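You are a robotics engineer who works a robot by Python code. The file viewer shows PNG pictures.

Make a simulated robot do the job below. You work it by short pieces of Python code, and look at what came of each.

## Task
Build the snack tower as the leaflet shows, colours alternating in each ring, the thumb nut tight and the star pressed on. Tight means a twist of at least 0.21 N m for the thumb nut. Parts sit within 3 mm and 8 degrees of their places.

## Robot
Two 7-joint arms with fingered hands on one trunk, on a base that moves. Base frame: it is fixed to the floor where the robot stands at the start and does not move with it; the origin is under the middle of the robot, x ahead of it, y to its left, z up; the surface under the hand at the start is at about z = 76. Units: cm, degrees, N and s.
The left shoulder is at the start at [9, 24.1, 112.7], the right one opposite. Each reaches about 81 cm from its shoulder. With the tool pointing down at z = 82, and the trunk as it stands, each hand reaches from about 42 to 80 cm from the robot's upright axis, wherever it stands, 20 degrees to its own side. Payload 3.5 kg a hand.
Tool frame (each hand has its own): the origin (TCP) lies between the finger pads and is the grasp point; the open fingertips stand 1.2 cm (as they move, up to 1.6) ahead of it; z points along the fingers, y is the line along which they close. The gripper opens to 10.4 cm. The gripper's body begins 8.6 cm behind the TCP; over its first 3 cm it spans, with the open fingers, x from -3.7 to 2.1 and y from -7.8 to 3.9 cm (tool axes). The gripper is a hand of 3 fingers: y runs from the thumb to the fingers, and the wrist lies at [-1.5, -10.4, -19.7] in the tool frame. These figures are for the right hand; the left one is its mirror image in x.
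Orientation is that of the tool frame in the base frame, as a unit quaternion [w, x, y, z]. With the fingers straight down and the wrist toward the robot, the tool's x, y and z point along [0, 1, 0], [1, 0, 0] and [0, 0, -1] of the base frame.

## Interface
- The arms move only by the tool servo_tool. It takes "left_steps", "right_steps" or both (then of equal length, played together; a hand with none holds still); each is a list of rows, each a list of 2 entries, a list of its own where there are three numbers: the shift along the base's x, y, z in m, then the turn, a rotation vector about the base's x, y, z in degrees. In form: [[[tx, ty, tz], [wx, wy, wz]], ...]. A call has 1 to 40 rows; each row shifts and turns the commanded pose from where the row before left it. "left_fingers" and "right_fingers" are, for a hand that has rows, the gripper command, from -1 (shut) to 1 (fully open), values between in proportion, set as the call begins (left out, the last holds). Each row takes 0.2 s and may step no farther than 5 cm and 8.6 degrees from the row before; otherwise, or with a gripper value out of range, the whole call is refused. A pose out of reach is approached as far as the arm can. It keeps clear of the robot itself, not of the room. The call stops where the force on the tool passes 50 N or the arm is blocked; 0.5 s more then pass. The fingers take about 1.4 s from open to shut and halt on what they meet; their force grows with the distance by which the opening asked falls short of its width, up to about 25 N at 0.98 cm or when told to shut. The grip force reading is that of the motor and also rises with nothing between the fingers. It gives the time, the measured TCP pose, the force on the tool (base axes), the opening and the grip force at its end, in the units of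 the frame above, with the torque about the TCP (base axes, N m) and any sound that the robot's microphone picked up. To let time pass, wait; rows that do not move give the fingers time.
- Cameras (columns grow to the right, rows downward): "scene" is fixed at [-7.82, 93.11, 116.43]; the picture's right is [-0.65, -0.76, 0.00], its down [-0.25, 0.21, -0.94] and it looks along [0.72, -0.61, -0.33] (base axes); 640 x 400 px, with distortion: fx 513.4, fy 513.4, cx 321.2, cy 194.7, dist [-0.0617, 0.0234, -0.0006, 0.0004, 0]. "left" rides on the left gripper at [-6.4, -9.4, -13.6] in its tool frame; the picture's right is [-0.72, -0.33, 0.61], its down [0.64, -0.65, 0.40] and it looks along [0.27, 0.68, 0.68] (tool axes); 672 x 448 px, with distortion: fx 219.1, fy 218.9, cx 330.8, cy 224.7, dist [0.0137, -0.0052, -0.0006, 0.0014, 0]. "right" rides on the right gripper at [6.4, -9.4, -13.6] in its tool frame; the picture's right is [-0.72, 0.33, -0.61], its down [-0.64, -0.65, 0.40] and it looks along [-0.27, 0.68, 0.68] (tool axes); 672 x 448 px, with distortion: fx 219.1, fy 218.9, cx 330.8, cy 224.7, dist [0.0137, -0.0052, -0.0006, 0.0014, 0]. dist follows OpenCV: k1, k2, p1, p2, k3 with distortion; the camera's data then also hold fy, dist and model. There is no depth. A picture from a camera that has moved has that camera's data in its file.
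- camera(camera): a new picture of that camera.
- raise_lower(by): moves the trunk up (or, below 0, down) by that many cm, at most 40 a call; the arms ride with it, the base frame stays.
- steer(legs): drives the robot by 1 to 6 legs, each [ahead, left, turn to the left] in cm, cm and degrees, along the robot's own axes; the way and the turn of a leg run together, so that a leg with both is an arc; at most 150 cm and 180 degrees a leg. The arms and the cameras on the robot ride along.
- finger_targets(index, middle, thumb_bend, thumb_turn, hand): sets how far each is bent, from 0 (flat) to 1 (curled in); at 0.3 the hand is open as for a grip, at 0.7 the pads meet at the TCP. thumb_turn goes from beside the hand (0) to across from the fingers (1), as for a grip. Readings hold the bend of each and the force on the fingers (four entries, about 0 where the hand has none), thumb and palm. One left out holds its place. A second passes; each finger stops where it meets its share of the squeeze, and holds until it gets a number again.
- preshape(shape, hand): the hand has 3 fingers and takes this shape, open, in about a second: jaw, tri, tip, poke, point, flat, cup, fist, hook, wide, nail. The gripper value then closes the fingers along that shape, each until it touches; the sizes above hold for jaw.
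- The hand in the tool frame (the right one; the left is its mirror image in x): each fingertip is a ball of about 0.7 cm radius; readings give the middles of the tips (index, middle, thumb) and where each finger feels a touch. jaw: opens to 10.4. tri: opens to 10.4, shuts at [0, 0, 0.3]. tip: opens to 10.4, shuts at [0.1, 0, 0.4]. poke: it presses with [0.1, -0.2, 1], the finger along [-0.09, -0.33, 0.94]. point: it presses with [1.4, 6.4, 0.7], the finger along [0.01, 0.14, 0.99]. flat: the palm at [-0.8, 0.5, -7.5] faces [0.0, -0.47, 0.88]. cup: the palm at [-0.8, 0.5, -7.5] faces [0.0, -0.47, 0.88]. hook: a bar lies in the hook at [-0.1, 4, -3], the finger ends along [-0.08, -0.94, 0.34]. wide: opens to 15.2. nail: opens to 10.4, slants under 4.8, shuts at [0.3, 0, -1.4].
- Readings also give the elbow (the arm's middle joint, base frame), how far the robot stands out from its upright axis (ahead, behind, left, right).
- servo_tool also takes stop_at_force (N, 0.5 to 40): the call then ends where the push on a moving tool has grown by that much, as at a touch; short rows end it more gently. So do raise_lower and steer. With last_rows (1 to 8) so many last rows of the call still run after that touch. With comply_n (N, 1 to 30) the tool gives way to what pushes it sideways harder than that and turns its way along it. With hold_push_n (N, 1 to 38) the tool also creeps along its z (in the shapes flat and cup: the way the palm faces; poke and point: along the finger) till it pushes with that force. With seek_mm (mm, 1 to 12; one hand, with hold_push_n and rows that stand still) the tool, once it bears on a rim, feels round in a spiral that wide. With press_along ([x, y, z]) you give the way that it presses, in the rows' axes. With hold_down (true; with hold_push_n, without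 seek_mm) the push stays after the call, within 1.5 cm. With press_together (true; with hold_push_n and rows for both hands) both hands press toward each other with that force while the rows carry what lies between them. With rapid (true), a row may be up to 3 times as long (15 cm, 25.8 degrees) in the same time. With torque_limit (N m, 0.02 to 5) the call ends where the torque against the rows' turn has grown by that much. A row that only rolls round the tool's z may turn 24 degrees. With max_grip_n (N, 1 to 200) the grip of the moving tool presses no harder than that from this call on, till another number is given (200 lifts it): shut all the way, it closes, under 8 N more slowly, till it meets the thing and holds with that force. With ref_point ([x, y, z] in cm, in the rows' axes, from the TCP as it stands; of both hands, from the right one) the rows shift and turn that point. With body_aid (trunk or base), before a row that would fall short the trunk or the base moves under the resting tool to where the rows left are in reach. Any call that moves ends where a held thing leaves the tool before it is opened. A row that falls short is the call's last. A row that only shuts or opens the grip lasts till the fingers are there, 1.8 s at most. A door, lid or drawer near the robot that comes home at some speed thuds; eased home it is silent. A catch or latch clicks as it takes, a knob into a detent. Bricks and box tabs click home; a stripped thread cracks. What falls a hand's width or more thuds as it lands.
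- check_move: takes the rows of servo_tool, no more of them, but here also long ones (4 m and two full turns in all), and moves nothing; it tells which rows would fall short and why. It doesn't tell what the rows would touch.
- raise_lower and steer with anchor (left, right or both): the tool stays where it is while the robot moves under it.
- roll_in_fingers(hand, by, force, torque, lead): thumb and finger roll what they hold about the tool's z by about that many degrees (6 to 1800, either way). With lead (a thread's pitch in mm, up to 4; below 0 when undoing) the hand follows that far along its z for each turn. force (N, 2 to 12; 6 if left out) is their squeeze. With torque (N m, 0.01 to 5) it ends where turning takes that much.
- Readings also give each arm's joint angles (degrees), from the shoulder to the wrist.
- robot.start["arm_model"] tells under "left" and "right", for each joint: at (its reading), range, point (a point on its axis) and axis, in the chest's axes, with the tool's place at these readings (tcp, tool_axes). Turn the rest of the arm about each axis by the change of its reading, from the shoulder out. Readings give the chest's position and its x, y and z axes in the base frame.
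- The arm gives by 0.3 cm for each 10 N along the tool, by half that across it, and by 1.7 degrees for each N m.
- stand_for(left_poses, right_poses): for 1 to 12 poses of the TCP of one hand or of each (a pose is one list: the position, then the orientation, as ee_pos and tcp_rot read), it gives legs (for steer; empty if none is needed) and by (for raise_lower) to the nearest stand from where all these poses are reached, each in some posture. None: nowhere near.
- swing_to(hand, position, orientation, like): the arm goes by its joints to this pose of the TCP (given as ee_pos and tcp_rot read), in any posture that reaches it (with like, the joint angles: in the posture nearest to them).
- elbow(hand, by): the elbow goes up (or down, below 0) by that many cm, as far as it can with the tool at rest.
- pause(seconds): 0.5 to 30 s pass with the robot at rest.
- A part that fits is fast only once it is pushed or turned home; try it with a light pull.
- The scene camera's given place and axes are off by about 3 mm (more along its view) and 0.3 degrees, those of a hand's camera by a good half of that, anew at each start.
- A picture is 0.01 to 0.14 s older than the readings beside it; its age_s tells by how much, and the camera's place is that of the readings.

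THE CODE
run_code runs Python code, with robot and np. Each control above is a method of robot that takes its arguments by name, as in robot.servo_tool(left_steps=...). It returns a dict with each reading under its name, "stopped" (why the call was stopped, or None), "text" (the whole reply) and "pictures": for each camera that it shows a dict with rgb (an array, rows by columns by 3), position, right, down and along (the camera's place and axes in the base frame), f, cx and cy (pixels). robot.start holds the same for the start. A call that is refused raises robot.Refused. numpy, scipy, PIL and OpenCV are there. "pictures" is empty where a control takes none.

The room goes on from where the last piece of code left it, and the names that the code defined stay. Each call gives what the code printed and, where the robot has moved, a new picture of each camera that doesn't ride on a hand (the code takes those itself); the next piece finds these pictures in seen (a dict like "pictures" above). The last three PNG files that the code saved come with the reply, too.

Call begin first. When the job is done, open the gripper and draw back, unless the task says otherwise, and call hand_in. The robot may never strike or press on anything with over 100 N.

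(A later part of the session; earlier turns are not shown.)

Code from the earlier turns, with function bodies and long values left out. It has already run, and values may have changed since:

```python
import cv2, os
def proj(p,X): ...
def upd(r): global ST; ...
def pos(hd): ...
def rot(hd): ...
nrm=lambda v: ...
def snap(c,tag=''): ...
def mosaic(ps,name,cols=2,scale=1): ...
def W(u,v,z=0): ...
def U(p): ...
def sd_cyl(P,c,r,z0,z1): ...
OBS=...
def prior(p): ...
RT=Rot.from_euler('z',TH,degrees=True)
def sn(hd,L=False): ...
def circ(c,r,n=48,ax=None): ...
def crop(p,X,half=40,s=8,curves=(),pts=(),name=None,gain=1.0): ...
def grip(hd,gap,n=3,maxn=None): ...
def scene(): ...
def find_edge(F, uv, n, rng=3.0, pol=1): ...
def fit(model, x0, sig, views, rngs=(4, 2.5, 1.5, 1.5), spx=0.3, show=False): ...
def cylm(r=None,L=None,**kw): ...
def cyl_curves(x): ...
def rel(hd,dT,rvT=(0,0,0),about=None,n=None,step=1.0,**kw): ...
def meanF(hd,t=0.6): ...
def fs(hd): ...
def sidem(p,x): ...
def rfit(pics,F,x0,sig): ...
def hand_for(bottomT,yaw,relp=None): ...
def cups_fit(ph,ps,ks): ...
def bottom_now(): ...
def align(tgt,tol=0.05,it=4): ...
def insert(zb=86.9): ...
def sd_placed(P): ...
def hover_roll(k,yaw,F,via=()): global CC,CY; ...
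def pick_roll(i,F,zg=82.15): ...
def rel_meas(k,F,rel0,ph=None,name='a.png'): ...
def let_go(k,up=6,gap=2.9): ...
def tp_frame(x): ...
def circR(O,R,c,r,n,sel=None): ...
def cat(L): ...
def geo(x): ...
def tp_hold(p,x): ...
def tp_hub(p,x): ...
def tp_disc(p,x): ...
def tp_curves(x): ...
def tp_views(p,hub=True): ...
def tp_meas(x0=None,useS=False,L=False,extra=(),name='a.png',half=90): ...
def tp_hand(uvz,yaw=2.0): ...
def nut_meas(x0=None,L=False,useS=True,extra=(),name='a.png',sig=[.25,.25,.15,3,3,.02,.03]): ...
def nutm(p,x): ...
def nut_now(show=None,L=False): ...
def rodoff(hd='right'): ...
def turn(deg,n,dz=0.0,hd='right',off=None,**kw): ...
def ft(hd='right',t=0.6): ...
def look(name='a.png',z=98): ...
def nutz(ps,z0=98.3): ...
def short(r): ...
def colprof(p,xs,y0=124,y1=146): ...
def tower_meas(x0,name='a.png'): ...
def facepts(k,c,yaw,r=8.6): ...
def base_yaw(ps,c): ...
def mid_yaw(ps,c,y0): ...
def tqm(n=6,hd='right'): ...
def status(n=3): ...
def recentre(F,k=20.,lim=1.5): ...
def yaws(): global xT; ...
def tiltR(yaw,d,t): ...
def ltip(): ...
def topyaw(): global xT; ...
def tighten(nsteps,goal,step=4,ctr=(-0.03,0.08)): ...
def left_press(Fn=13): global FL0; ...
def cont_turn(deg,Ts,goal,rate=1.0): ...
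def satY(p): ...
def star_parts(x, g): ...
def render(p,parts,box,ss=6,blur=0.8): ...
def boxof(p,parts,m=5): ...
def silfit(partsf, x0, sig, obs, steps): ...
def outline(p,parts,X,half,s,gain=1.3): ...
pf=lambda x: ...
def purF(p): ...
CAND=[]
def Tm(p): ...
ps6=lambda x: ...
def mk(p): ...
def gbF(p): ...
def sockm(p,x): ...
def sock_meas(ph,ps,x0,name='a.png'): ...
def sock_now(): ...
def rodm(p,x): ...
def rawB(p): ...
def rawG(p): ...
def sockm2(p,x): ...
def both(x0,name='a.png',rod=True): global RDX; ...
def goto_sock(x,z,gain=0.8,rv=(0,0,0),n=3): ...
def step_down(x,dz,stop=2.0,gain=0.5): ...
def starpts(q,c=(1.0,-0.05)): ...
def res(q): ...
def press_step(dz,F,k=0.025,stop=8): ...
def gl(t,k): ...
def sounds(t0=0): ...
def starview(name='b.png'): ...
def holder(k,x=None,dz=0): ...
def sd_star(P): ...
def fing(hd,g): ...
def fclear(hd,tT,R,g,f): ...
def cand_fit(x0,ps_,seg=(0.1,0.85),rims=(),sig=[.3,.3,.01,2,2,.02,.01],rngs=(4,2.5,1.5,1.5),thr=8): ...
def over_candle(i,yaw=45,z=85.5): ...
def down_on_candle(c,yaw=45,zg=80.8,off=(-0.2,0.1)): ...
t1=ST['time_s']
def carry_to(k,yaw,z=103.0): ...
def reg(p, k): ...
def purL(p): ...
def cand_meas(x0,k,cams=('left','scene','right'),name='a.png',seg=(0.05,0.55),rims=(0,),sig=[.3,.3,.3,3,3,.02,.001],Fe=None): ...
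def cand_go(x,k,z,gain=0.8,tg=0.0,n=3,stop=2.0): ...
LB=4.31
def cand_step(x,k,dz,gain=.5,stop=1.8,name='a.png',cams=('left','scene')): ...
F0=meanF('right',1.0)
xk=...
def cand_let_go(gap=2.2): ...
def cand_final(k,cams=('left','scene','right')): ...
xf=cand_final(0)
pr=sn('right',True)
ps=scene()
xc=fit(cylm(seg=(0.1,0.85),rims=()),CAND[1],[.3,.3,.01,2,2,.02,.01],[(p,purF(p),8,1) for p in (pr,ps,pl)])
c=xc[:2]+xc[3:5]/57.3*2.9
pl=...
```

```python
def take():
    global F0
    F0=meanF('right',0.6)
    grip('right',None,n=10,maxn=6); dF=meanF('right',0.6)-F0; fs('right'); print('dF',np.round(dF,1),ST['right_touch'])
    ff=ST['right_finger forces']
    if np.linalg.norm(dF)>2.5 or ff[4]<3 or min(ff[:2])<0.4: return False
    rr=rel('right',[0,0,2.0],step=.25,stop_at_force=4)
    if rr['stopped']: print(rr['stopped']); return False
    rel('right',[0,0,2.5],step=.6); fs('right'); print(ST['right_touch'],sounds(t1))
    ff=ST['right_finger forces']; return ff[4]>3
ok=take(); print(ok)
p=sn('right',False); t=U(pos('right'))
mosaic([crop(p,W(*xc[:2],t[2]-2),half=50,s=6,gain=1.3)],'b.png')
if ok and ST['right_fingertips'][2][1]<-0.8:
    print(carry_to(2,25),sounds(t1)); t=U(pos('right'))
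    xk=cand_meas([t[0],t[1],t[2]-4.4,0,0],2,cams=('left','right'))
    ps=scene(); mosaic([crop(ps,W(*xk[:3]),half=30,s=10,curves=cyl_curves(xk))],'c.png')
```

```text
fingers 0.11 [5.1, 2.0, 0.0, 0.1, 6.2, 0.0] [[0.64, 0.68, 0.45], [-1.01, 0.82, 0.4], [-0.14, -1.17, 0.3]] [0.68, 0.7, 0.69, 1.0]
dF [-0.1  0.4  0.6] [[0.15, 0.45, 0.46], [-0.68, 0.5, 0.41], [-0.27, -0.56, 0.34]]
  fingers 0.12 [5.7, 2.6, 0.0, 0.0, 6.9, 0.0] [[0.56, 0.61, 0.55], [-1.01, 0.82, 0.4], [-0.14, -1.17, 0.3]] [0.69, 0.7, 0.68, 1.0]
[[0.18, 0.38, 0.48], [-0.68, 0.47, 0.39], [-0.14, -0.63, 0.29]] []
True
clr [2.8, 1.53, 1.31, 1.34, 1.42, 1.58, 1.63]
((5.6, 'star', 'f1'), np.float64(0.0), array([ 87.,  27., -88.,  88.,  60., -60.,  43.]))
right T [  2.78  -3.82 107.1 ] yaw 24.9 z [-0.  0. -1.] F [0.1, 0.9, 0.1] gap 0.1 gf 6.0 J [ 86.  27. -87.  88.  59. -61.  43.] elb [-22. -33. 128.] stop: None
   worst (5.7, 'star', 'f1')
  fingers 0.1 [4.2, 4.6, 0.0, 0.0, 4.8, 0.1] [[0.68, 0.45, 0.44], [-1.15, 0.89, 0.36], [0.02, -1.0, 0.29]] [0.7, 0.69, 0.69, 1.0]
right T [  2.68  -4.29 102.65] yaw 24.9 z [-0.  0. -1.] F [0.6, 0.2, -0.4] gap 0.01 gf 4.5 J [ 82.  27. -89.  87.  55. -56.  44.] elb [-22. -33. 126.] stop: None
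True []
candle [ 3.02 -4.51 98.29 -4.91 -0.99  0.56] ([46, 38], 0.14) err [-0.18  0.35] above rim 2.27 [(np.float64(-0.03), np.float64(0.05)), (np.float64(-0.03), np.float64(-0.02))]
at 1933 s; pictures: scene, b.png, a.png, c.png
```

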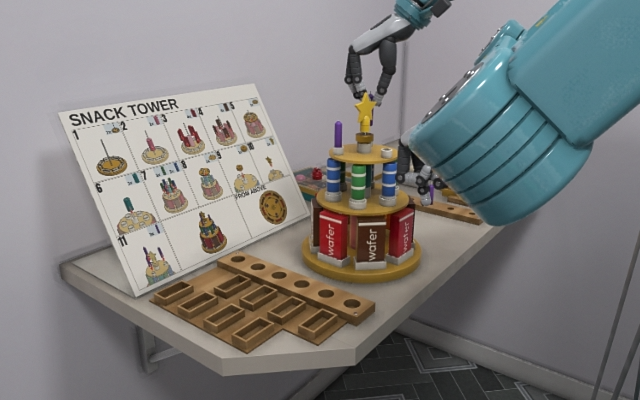

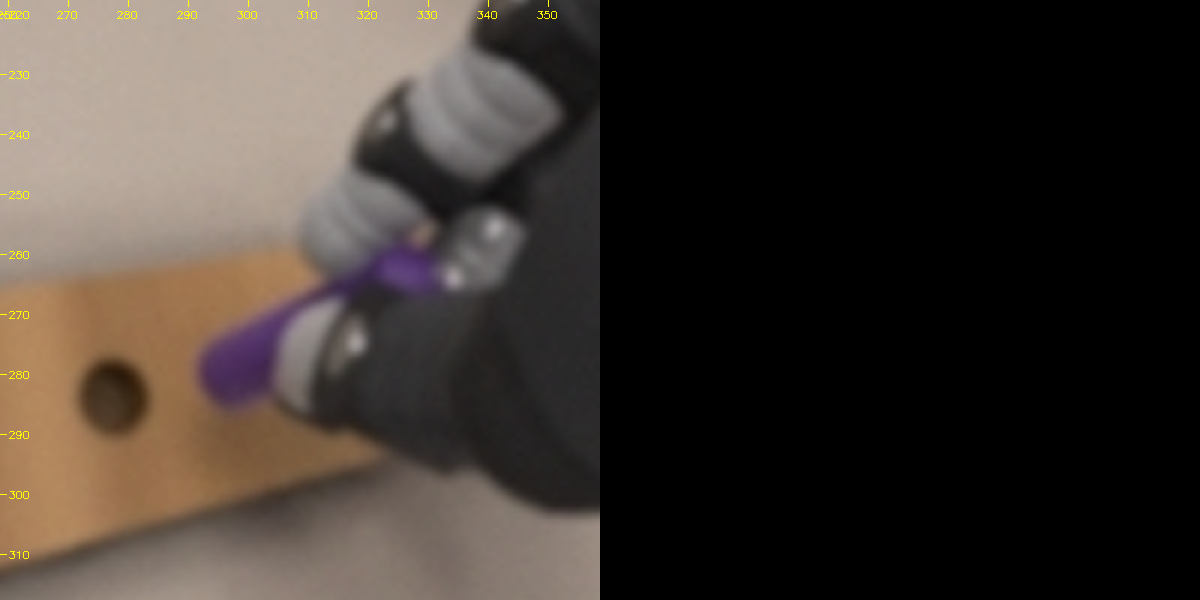

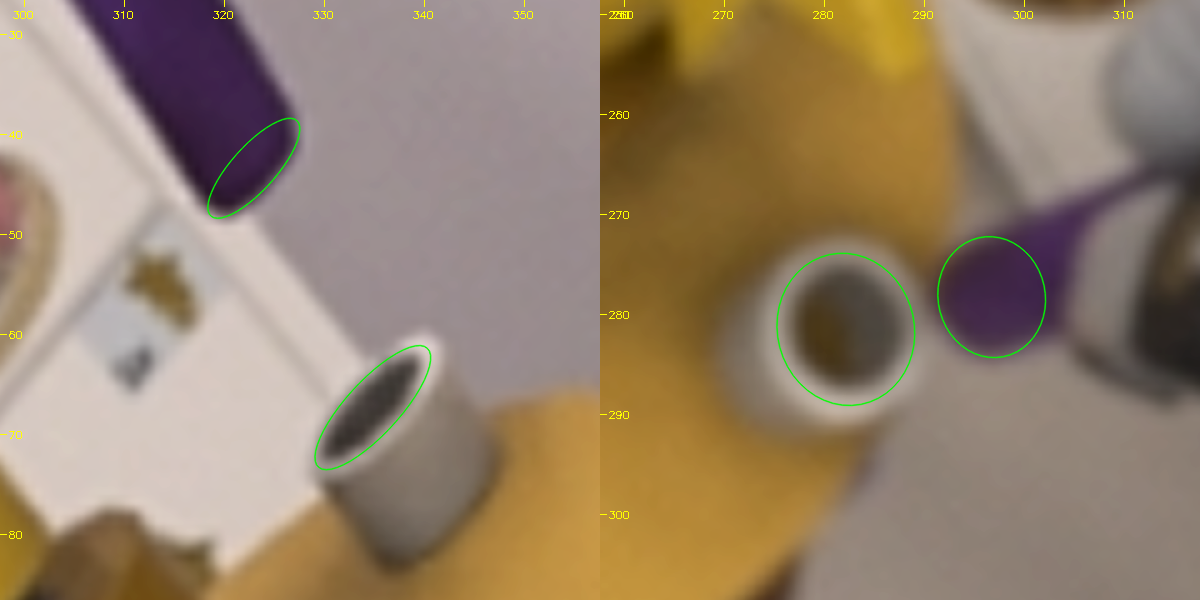

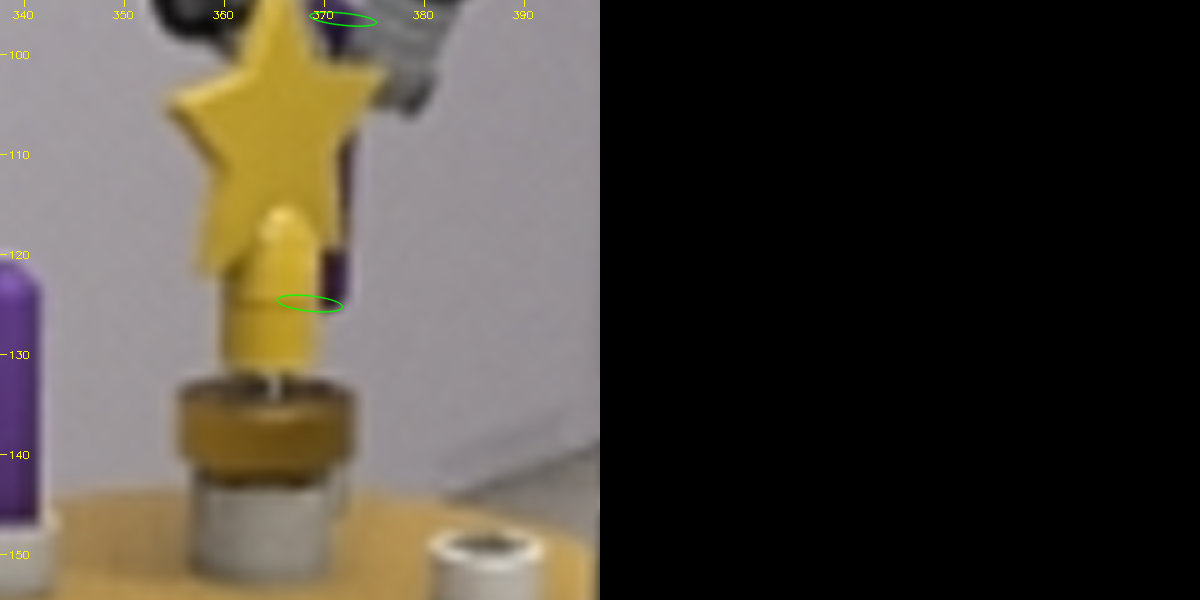

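```python
xk=cand_meas(cand_go(xk,2,97.6,gain=.9,tg=0.7,n=4),2,cams=('left','right'),name='b.png'); fs('right')
xk=cand_meas(cand_go(xk,2,97.2,gain=.6,tg=0,n=2),2,cams=('left','right')); fs('right'); print('LB',U(pos('right'))[2]-xk[2])
ps=reg(scene(),2); mosaic([crop(ps,W(*xk[:3]),half=25,s=12,curves=cyl_curves(xk)+[circ(W(*holder(2)),.92)])],'c.png')
```

```text
candle [ 2.81 -4.24 97.75 -4.24 -0.2   0.56] ([46, 39], 0.1) err [0.03 0.08] above rim 1.73 [(np.float64(-0.04), np.float64(0.05)), (np.float64(0.1), np.float64(-0.01))]
  fingers 0.01 [3.7, 5.7, 0.0, 0.0, 4.7, 0.0] [[0.56, 0.61, 0.44], [-1.29, 0.91, 0.42], [-0.21, -1.01, 0.34]] [0.7, 0.68, 0.7, 1.0]
candle [ 2.71 -4.25 97.24 -5.66  0.55  0.56] ([46, 38], 0.13) err [0.13 0.09] above rim 1.22 [(np.float64(-0.03), np.float64(0.04)), (np.float64(0.03), np.float64(0.05))]
  fingers 0.04 [4.1, 5.3, 0.0, 0.0, 4.3, 0.0] [[0.56, 0.61, 0.44], [-1.29, 0.91, 0.42], [-0.12, -1.0, 0.26]] [0.7, 0.68, 0.69, 1.0]
LB 4.330318773304086
at 1936 s; pictures: scene, b.png, a.png, c.png
```

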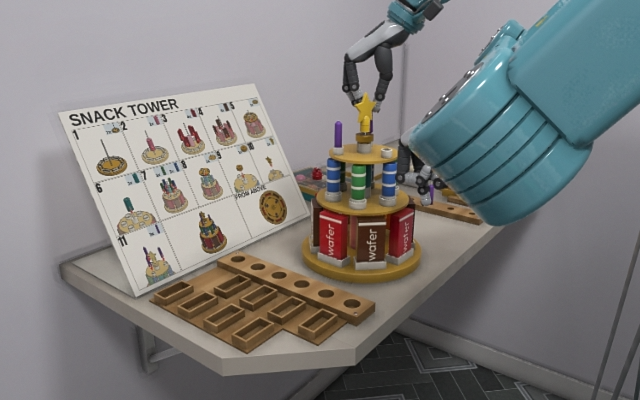

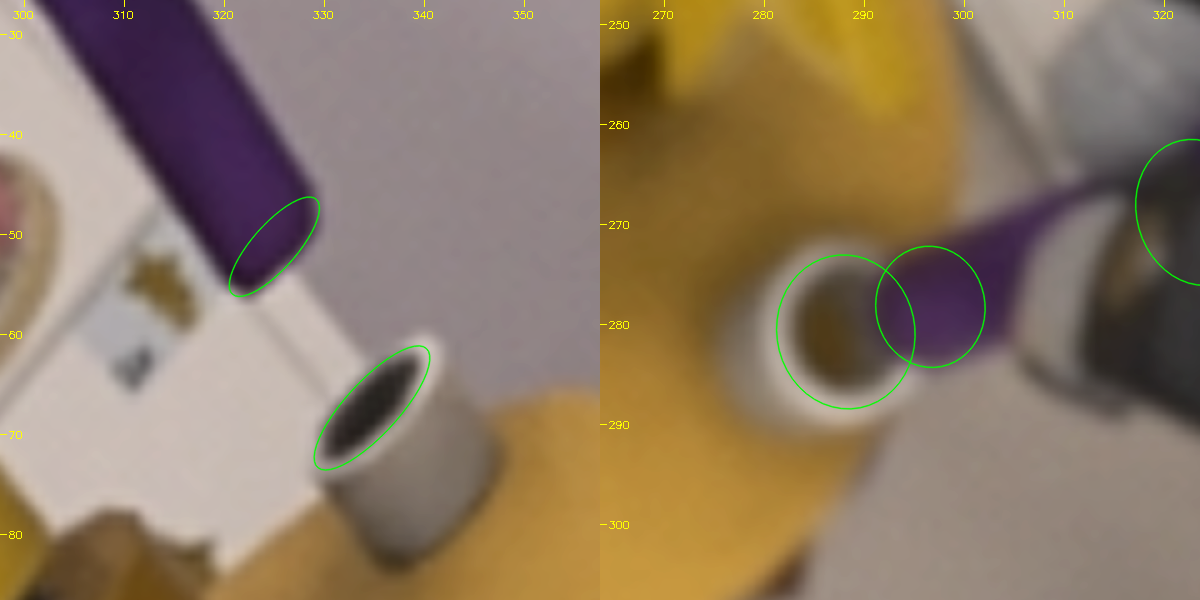

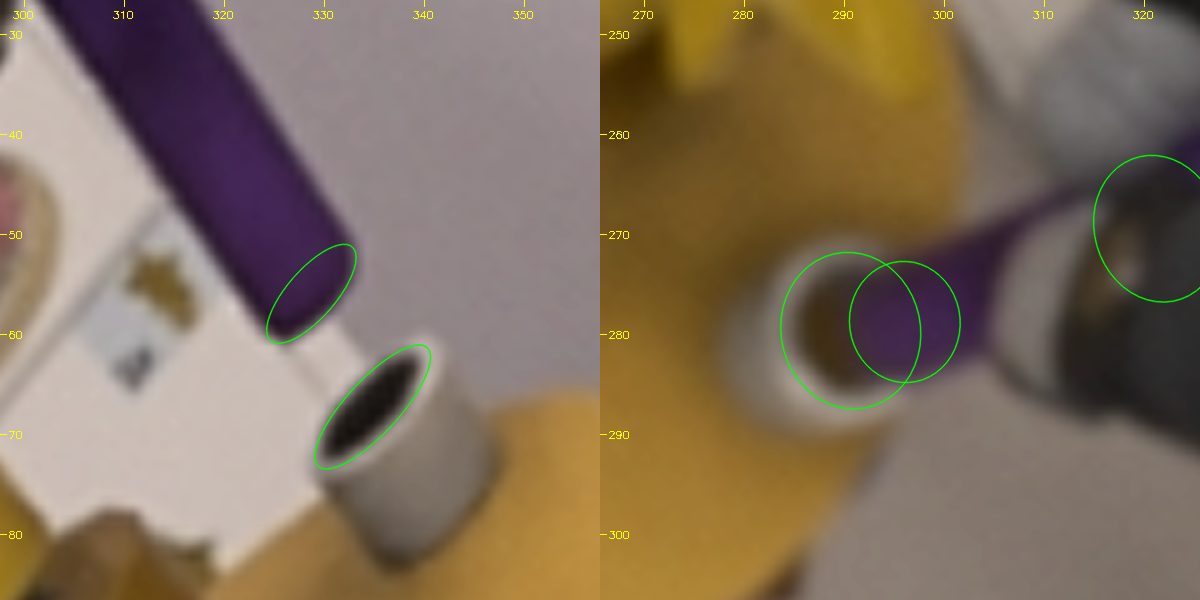

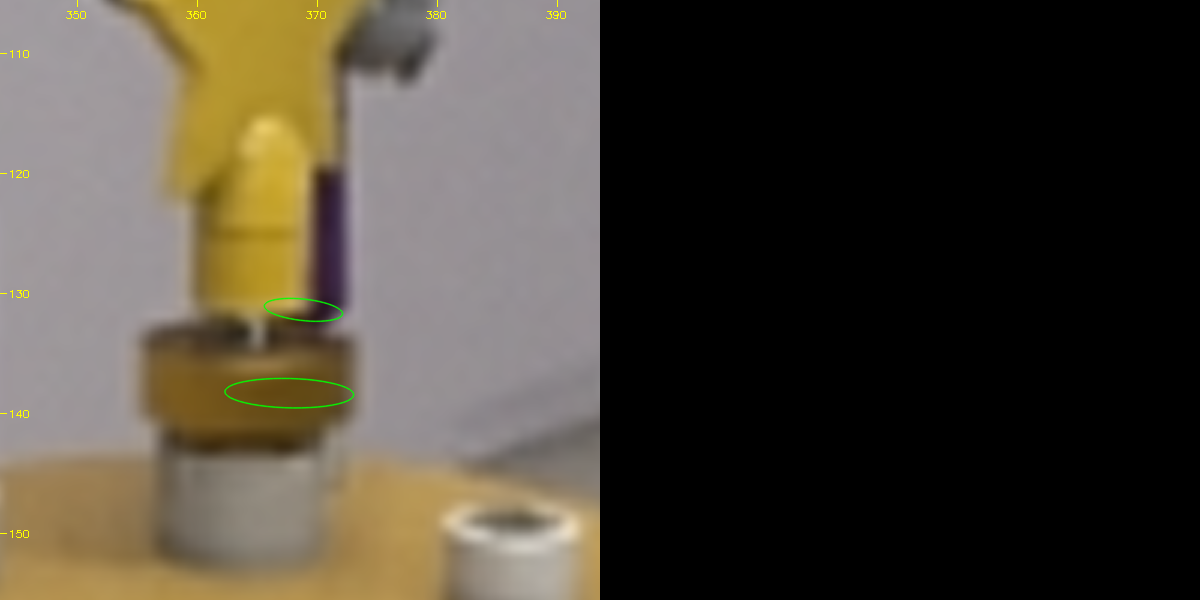

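```python
def cand_meas2(x0,k,name='a.png',rims=(0,),zsd=.15,useS=True):
    upd(robot.pause(seconds=.5))
    pl=reg(prior(snap('left')),k); pr=reg(prior(snap('right')),k); ps=reg(scene(),k)
    zb=U(pos('right'))[2]-LB
    x=fit(None,[x0[0],x0[1],zb,0.5,x0[4],.56,4.9],[.25,.25,zsd,.3,2,.005,.001],
          [(pl,purL(pl),6,1,cylm(seg=(max(.05,(96.3-zb)/4.9),.55),rims=rims)),(pr,purF(pr),6,1,cylm(seg=(0.02,.25),rims=(0,),ns=6))],rngs=(2.5,2,1.5,1.5)); h=holder(k)
    print('candle',np.round(x[:6],2),fit.info,'err',np.round(h[:2]-x[:2],2),'above rim %.2f (tcp %.2f)'%(x[2]-h[2],zb-h[2]),[np.round(p['reg'][0],2).tolist() for p in (pl,pr)])
    # scene sliver
    C,ax=W(*x[:3]),nrm(RT.apply([x[3]/57.3,x[4]/57.3,1])); G=-cv2.GaussianBlur(ps['rgb'][...,1].astype(np.float32),(0,0),.4)
    X=np.array([C+ax*(z-x[2])+.56*ps['right'] for z in np.linspace(98.3,98.9,4)]); uv=proj(ps,X); n=np.tile([1.,0],(4,1))
    off,st=find_edge(G,uv,n,1.5,1); print('     sliver off px',np.round(off,2),np.round(st))
    cur=cyl_curves(x)[:1]+[circ(W(*h),0.76)]
    if name: mosaic([crop(p,W(*h[:2],97.0),half=(20 if p['cam']=='scene' else 30),s=(15 if p['cam']=='scene' else 10),gain=1.2,curves=cur) for p in (pl,pr,ps)],name)
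    cand_meas.P=[pl,pr,ps]; return x
LB=4.33
xk=cand_meas2(xk,2,name='b.png')
xk=cand_meas2(cand_go(xk,2,96.85,gain=.7,n=2),2)
```

```text
candle [ 2.68 -4.28 97.18  0.44 -0.13  0.56] ([46, 30], 0.18) err [0.16 0.12] above rim 1.16 (tcp 1.22) [[-0.06, 0.04], [0.04, 0.04]]
     sliver off px [-0.13 -0.19 -0.24 -0.27] [85. 90. 92. 91.]
candle [ 2.78 -4.2  96.85  0.44 -0.    0.56] ([46, 30], 0.18) err [0.06 0.04] above rim 0.83 (tcp 0.92) [[-0.02, 0.05], [0.04, -0.02]]
     sliver off px [-0.04 -0.08 -0.14 -0.2 ] [83. 86. 88. 90.]
at 1938 s; pictures: scene, b.png, a.png
```

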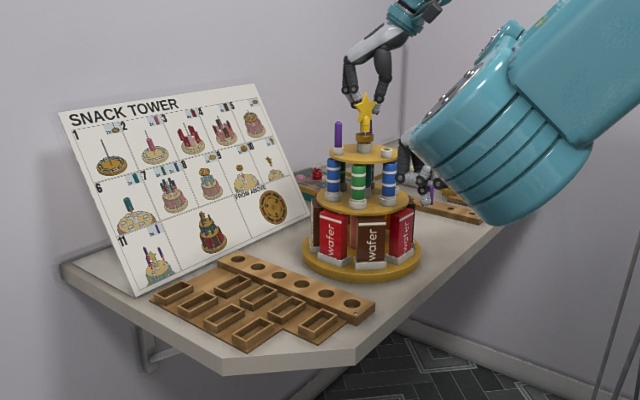

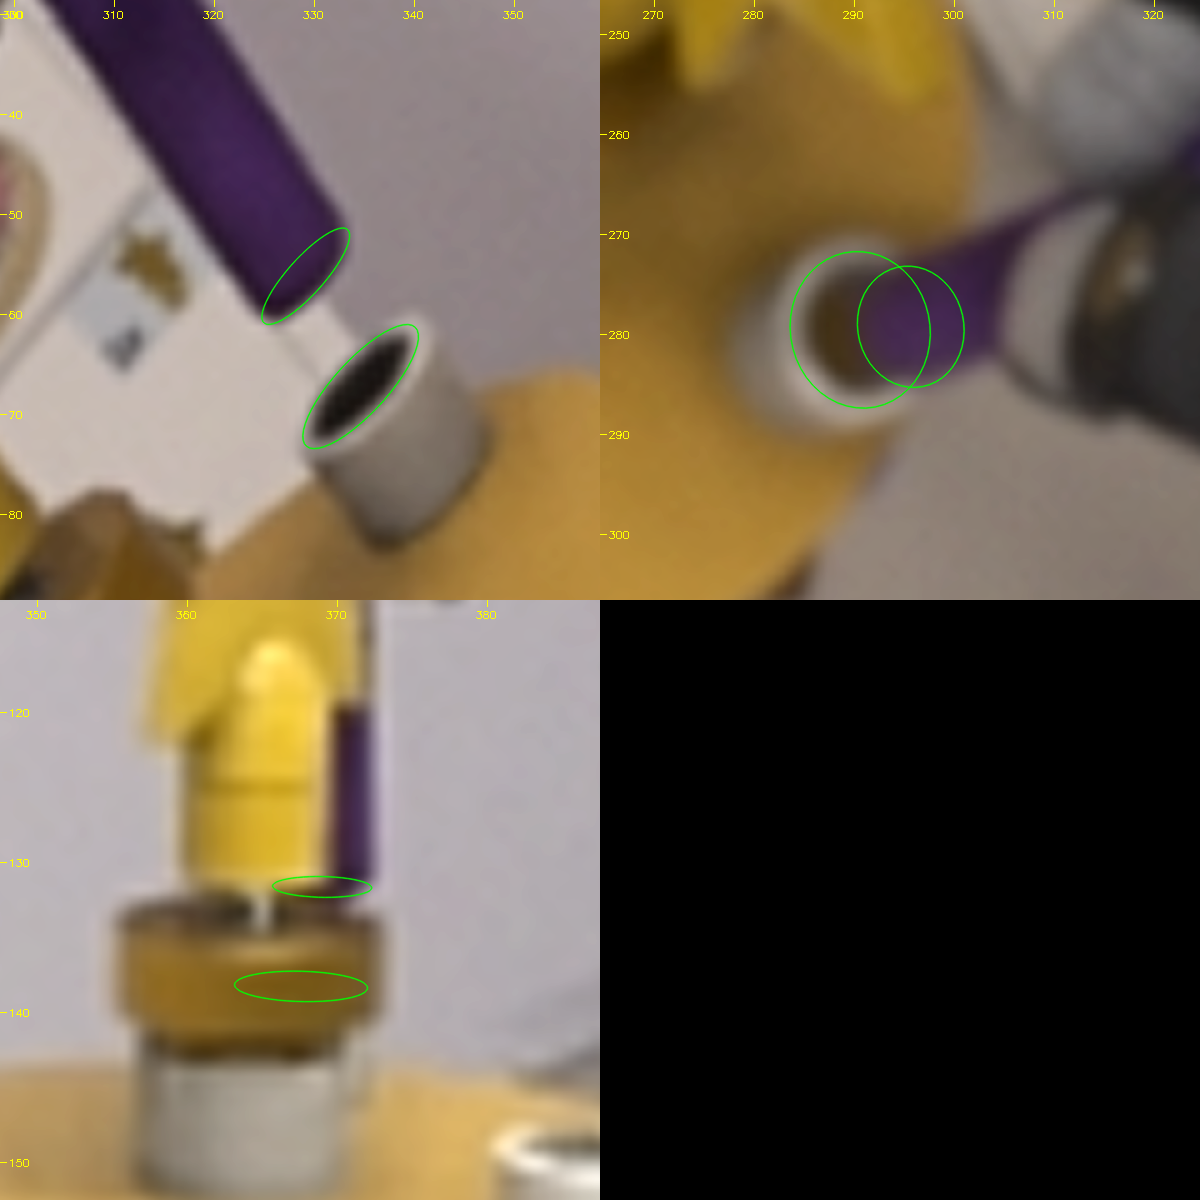

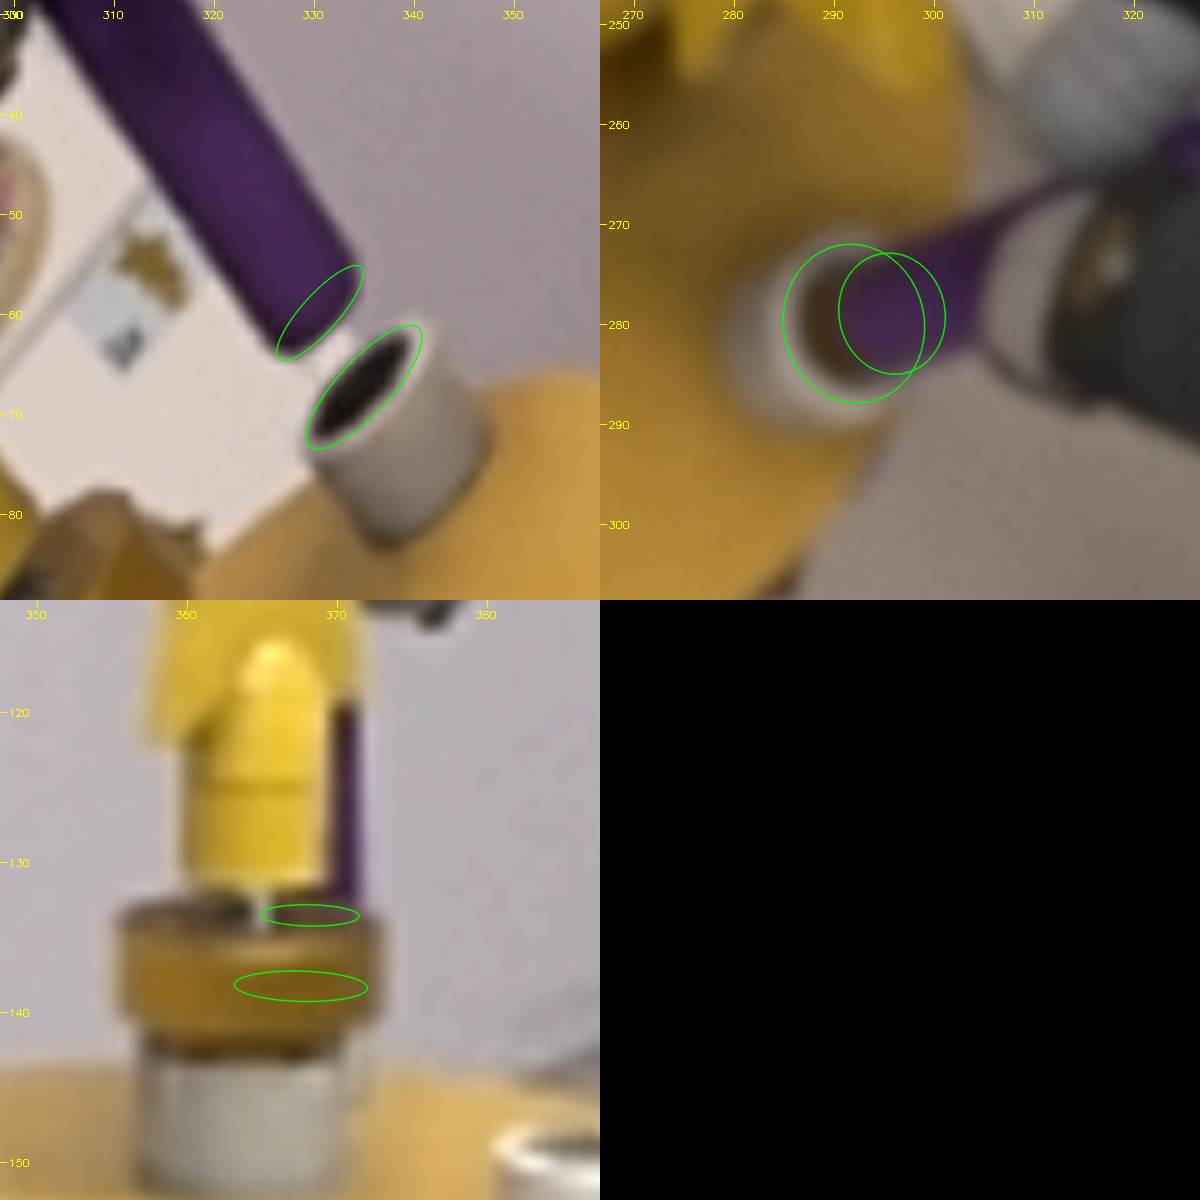

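```python
def sliv(p,x):
    C,ax=W(*x[:3]),nrm(RT.apply([x[3]/57.3,x[4]/57.3,1]))
    X=np.array([C+ax*(z-x[2])+.55*p['right'] for z in np.linspace(97.9,98.7,8)]); return X,np.tile(ax,(8,1)),np.tile(p['right'],(8,1))
def cand_step2(x,k,dz,gain=.5,stop=1.8,name='a.png'):
    h=holder(k); e=np.r_[(h[:2]-x[:2])*gain,-dz]
    r=upd(robot.servo_tool(right_steps=[[list(map(float,RT.apply(e)/2/100)),[0,0,0]]]*2,stop_at_force=stop))
    F=meanF('right',0.7)-F0; zb=U(pos('right'))[2]-LB; z0=max(zb,96.2)
    pl=reg(prior(snap('left')),k); ps=reg(scene(),k); pr=prior(snap('right'))
    x=fit(None,[x[0],x[1],z0,1.0,x[4],.56,4.9],[.15,.15,.001,.2,2,.003,.001],
          [(pl,purL(pl),6,1,cylm(seg=(.06,0.08+(zb+2.9-z0)/4.9),rims=())),(ps,purL(ps),6,1,sliv)],rngs=(2,1.5,1.5))
    print('candle',np.round(x[:5],2),fit.info,'err',np.round(h[:2]-x[:2],2),bool(r['stopped']),'F',np.round(F,1),'bottom %.2f'%zb,ST['right_finger forces'][:5],sounds(t1))
    cur=cyl_curves(x)[:1]+[circ(W(*h),0.76)]
    if name: mosaic([crop(p,W(*h[:2],97.0),half=(20 if p['cam']=='scene' else 30),s=(15 if p['cam']=='scene' else 10),gain=1.2,curves=cur) for p in (pl,pr,ps)],name)
    return x,F,zb
LB=4.38; F0=meanF('right',1.0)
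for i in range(12):
    er=np.linalg.norm(holder(2)[:2]-xk[:2]); zb=U(pos('right'))[2]-LB
    dz=0.2 if zb>96.55 else (0.12 if (er<0.06 or zb<96.0) else 0.03)
    xk,F,zb=cand_step2(xk,2,dz)
    if np.linalg.norm(F)>1.3 or zb<95.65: break
```

```text
candle [ 2.75 -4.22 96.58  1.   -0.26] ([27, 8], 0.08) err [0.09 0.06] False F [ 0.2 -0.1  0.3] bottom 96.58 [4.1, 5.3, 0.0, 0.0, 4.3] []
candle [ 2.79 -4.13 96.5   1.01 -0.3 ] ([27, 8], 0.08) err [ 0.05 -0.03] False F [0.1 0.1 0.2] bottom 96.50 [4.1, 5.2, 0.1, 0.0, 4.3] []
candle [ 2.81 -4.13 96.57  1.01 -0.31] ([26, 8], 0.09) err [ 0.03 -0.03] False F [-0.1  0.1 -0.1] bottom 96.57 [4.1, 5.4, 0.0, 0.0, 4.2] []
candle [ 2.75 -4.1  96.21  1.   -0.29] ([27, 8], 0.06) err [ 0.08 -0.06] False F [0.2 0.4 0.4] bottom 96.21 [4.1, 5.3, 0.1, 0.0, 4.3] []
candle [ 2.85 -4.1  96.2   1.01 -0.4 ] ([27, 8], 0.04) err [-0.01 -0.06] False F [ 0.3 -0.2 -0. ] bottom 96.19 [4.1, 5.3, 0.0, 0.1, 4.3] []
candle [ 2.87 -4.14 96.2   1.   -0.31] ([27, 8], 0.03) err [-0.03 -0.02] False F [-0.3  0.   0.1] bottom 96.15 [4.1, 5.3, 0.0, 0.0, 4.3] []
candle [ 2.88 -4.14 96.2   1.   -0.14] ([27, 8], 0.05) err [-0.04 -0.02] False F [0.2 0.1 0.4] bottom 96.03 [3.6, 5.6, 0.1, 0.1, 4.6] []
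candle [ 2.84 -4.07 96.2   1.   -0.34] ([27, 8], 0.05) err [-0.   -0.09] False F [0.2 0.1 0.3] bottom 95.74 [3.6, 5.7, 0.0, 0.1, 4.5] []
candle [ 2.89 -4.29 96.2   1.01  0.04] ([26, 8], 0.08) err [-0.05  0.13] False F [ 0.2 -0.1  0.2] bottom 95.71 [3.2, 4.7, 0.0, 0.0, 4.0] []
candle [ 2.81 -4.19 96.2   1.    0.59] ([26, 8], 0.06) err [0.03 0.03] False F [ 0.1 -0.   0.4] bottom 95.56 [3.2, 4.7, 0.1, 0.0, 4.0] []
at 1952 s; pictures: scene, a.png
```

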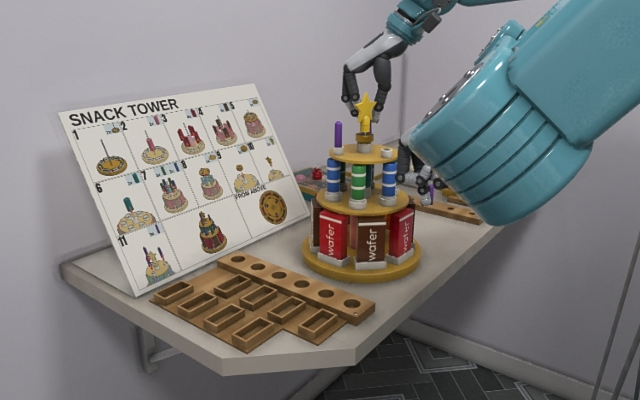

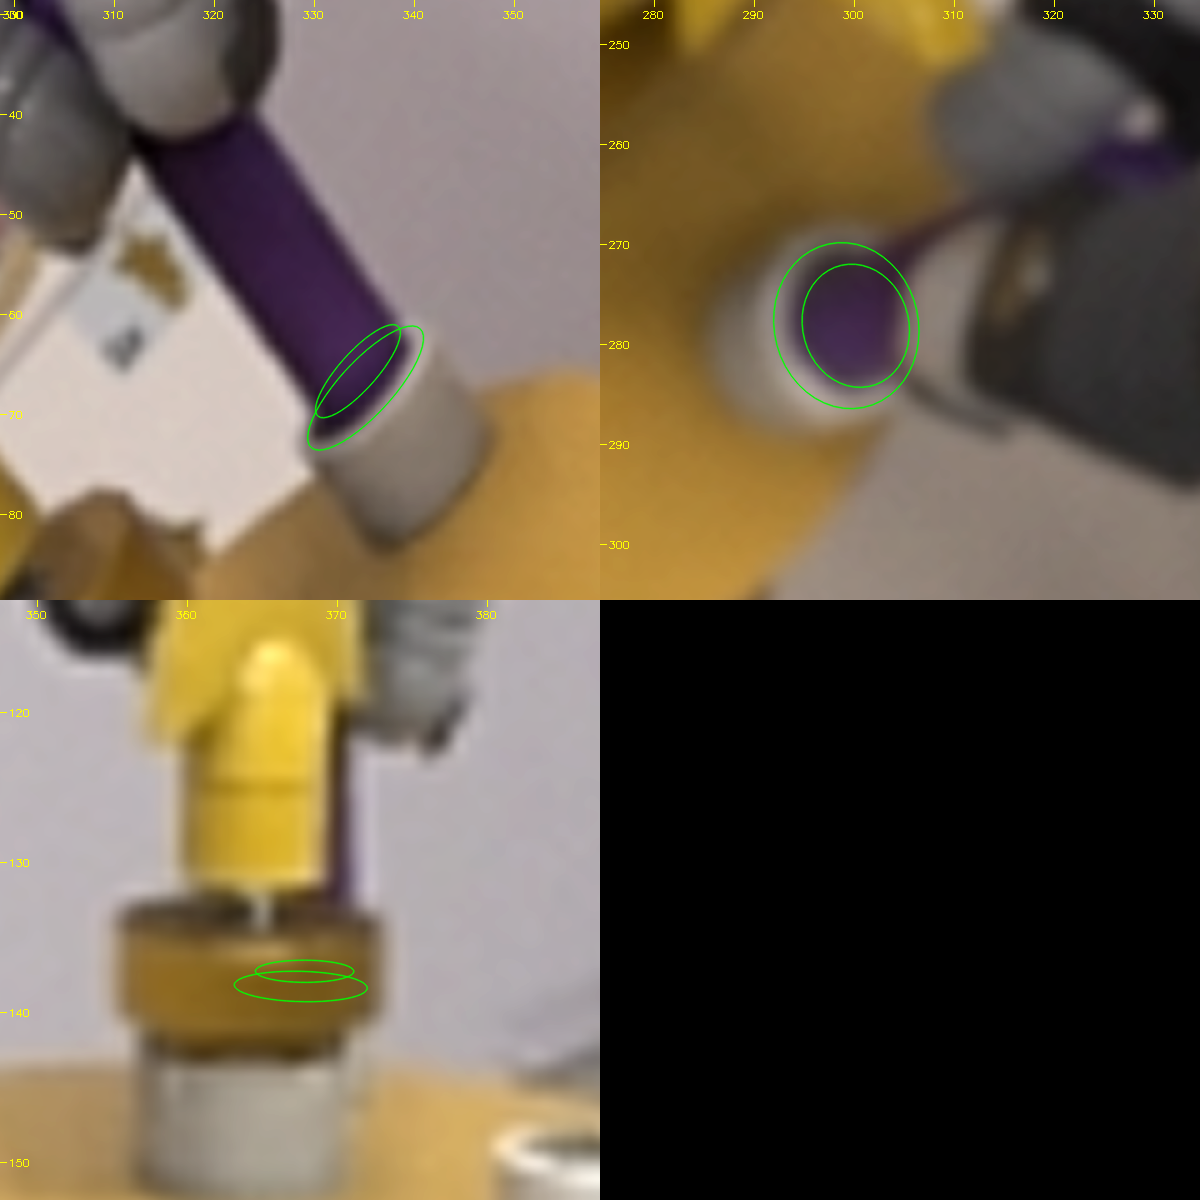

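```python
for i in range(10):
    xk,F,zb=cand_step2(xk,2,0.15,gain=.2,stop=2.2,name='b.png')
    if F[2]>2.0 or np.hypot(*F[:2])>2 or zb<94.5 or sounds(t1): break
if zb<95.1 and np.hypot(*F[:2])<2:
    cand_let_go()
    xf=cand_final(2,cams=('left','right'))
    mosaic([crop(p,W(*holder(2)[:2],98.2),half=50,s=6,gain=1.2,curves=cyl_curves(np.r_[xf[:6],3.6])) for p in cand_meas.P],'a.png')
```

```text
candle [ 2.92 -4.29 96.2   1.01  0.06] ([26, 8], 0.07) err [-0.08  0.13] False F [ 0.1 -0.1  0.2] bottom 95.51 [3.4, 4.6, 0.0, 0.1, 4.0] []
candle [ 2.92 -4.29 96.2   1.01  0.03] ([25, 8], 0.07) err [-0.08  0.13] False F [-0.3  0.7  0.1] bottom 95.42 [3.4, 4.6, 0.0, 0.0, 4.1] []
candle [ 2.85 -4.17 96.2   1.    0.62] ([26, 7], 0.07) err [-0.01  0.01] False F [ 0.2  0.4 -0.2] bottom 95.23 [3.2, 4.8, 0.0, 0.0, 4.1] []
candle [ 2.94 -4.3  96.2   1.01  0.22] ([25, 6], 0.09) err [-0.1   0.14] False F [0.1 0.2 0. ] bottom 95.13 [3.4, 4.6, 0.0, 0.0, 4.0] []
candle [ 2.91 -4.29 96.2   1.    0.89] ([25, 5], 0.08) err [-0.07  0.13] False F [0.2 0.1 2.5] bottom 95.00 [5.4, 6.5, 0.1, 0.0, 5.5] []
clr [1.75, 1.61, 1.43, 1.2, 1.21, 1.62, 2.3]
  fingers 1.99 [0.1, 0.0, 0.1, 0.1, 0.0, 0.0] [[0.59, 1.75, 0.36], [-1.14, 1.85, 0.32], [0.07, -1.91, 0.25]] [0.61, 0.61, 0.63, 1.0]
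None []
candle [ 2.93 -4.27 96.2  -1.08  0.41  0.57] ([28, 28], 0.08) err [-0.09  0.11] above rim 0.18 [(np.float64(-0.03), np.float64(0.07)), (np.float64(0.05), np.float64(0.0))]
at 1967 s; pictures: scene, b.png, a.png
```

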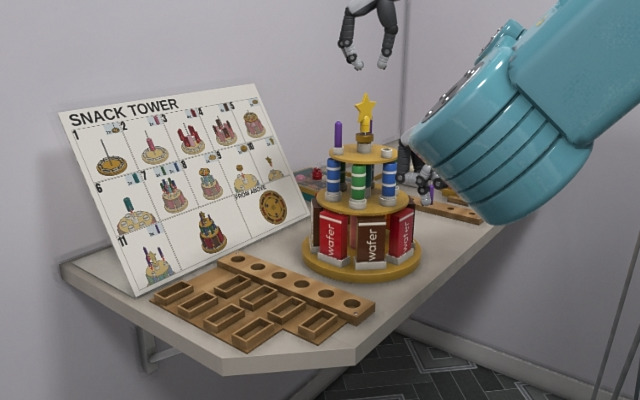

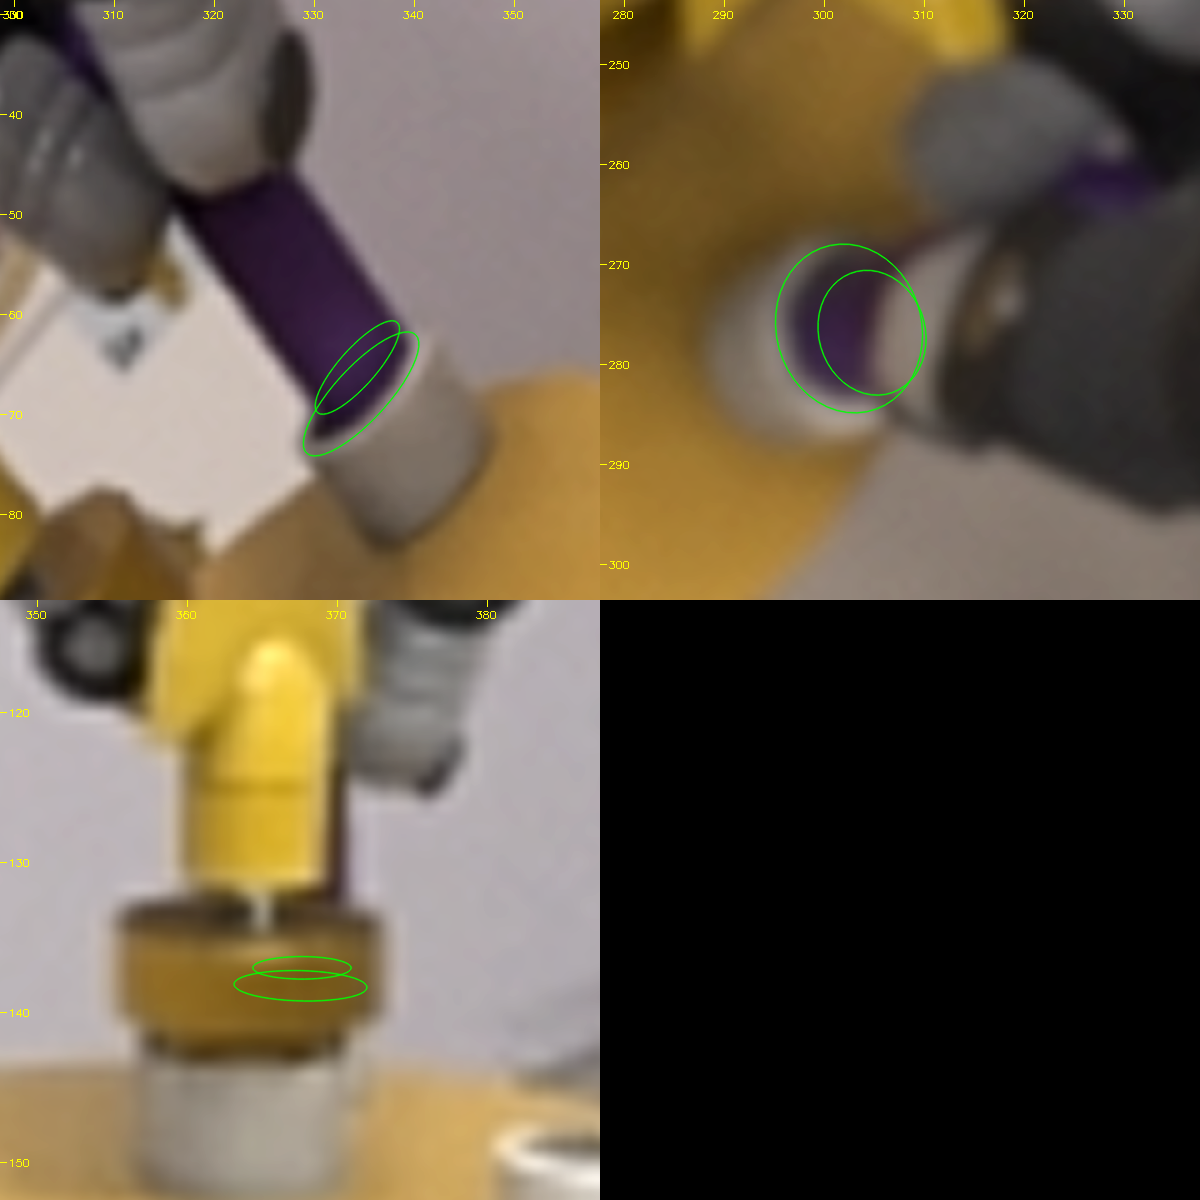

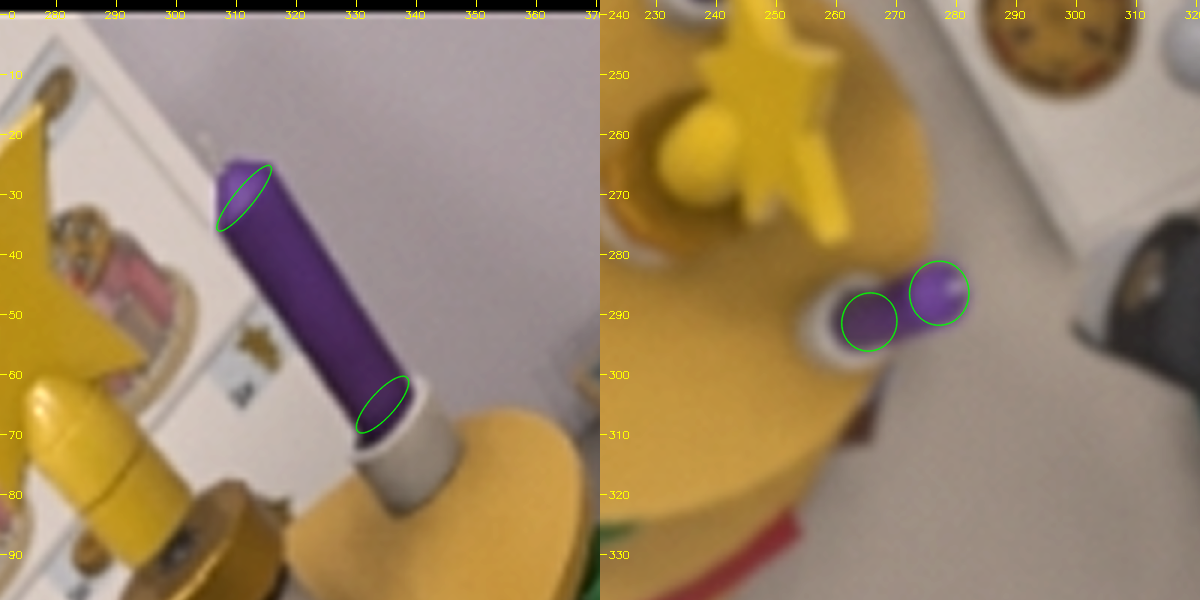

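```python
OBS['c2']=lambda P:sd_cyl(np.asarray(P),holder(2)[:2],.6,95,100.9)
print(over_candle(0))
pr=sn('right',True); ps=scene(); pl=sn('left',False)
xc=fit(cylm(seg=(0.1,0.85),rims=()),CAND[0],[.3,.3,.01,2,2,.02,.01],[(p,purF(p),8,1) for p in (pr,pl)]); print(np.round(xc,2),fit.info)
c=xc[:2]+xc[3:5]/57.3*2.9; print(c)
if np.linalg.norm(c-CAND[0][:2])<0.25:
    p=down_on_candle((c+CAND[0][:2])/2)
    pl=sn('left',False)
    mosaic([crop(q,W(*xc[:2],80),half=60,s=5,gain=1.3,curves=cyl_curves(xc)) for q in (p,pl)],'a.png')
```

```text
((6.1, 'low', 'f1'), np.float64(0.0), array([ 58.,  43., -77.,  56., 106., -37., -51.]))
right T [  1.4  -28.05  85.44] yaw 45.1 z [-0. -0. -1.] F [-0.1, -0.6, -0.3] gap 2.52 gf 0.1 J [ 58.  42. -78.  56. 106. -37. -51.] elb [-30. -40. 117.] stop: None
   worst (6.2, 'low', 'f1')
True
loc n 71 med 0.51 corr [-0.01  0.03  0.07 -0.05 -0.04  0.06]
[  1.4  -28.13  77.51  -0.8    0.32   0.55   3.85] ([28, 28], 0.08)
[  1.36 -28.12]
loc n 69 med 0.54 corr [ 0.01  0.05  0.06 -0.07 -0.03  0.03]
at [  1.16 -28.15  80.81] tgt [  1.15 -28.06  80.8 ] cand in tool [-0.14  0.16  0.36]
  fingers 2.52 [0.0, 0.1, 0.0, 0.0, 0.0, 0.0] [[0.6, 2.14, 0.39], [-1.09, 2.11, 0.4], [-0.03, -2.21, 0.33]] [0.59, 0.59, 0.61, 1.0]
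at 1981 s; pictures: scene, a.png
```

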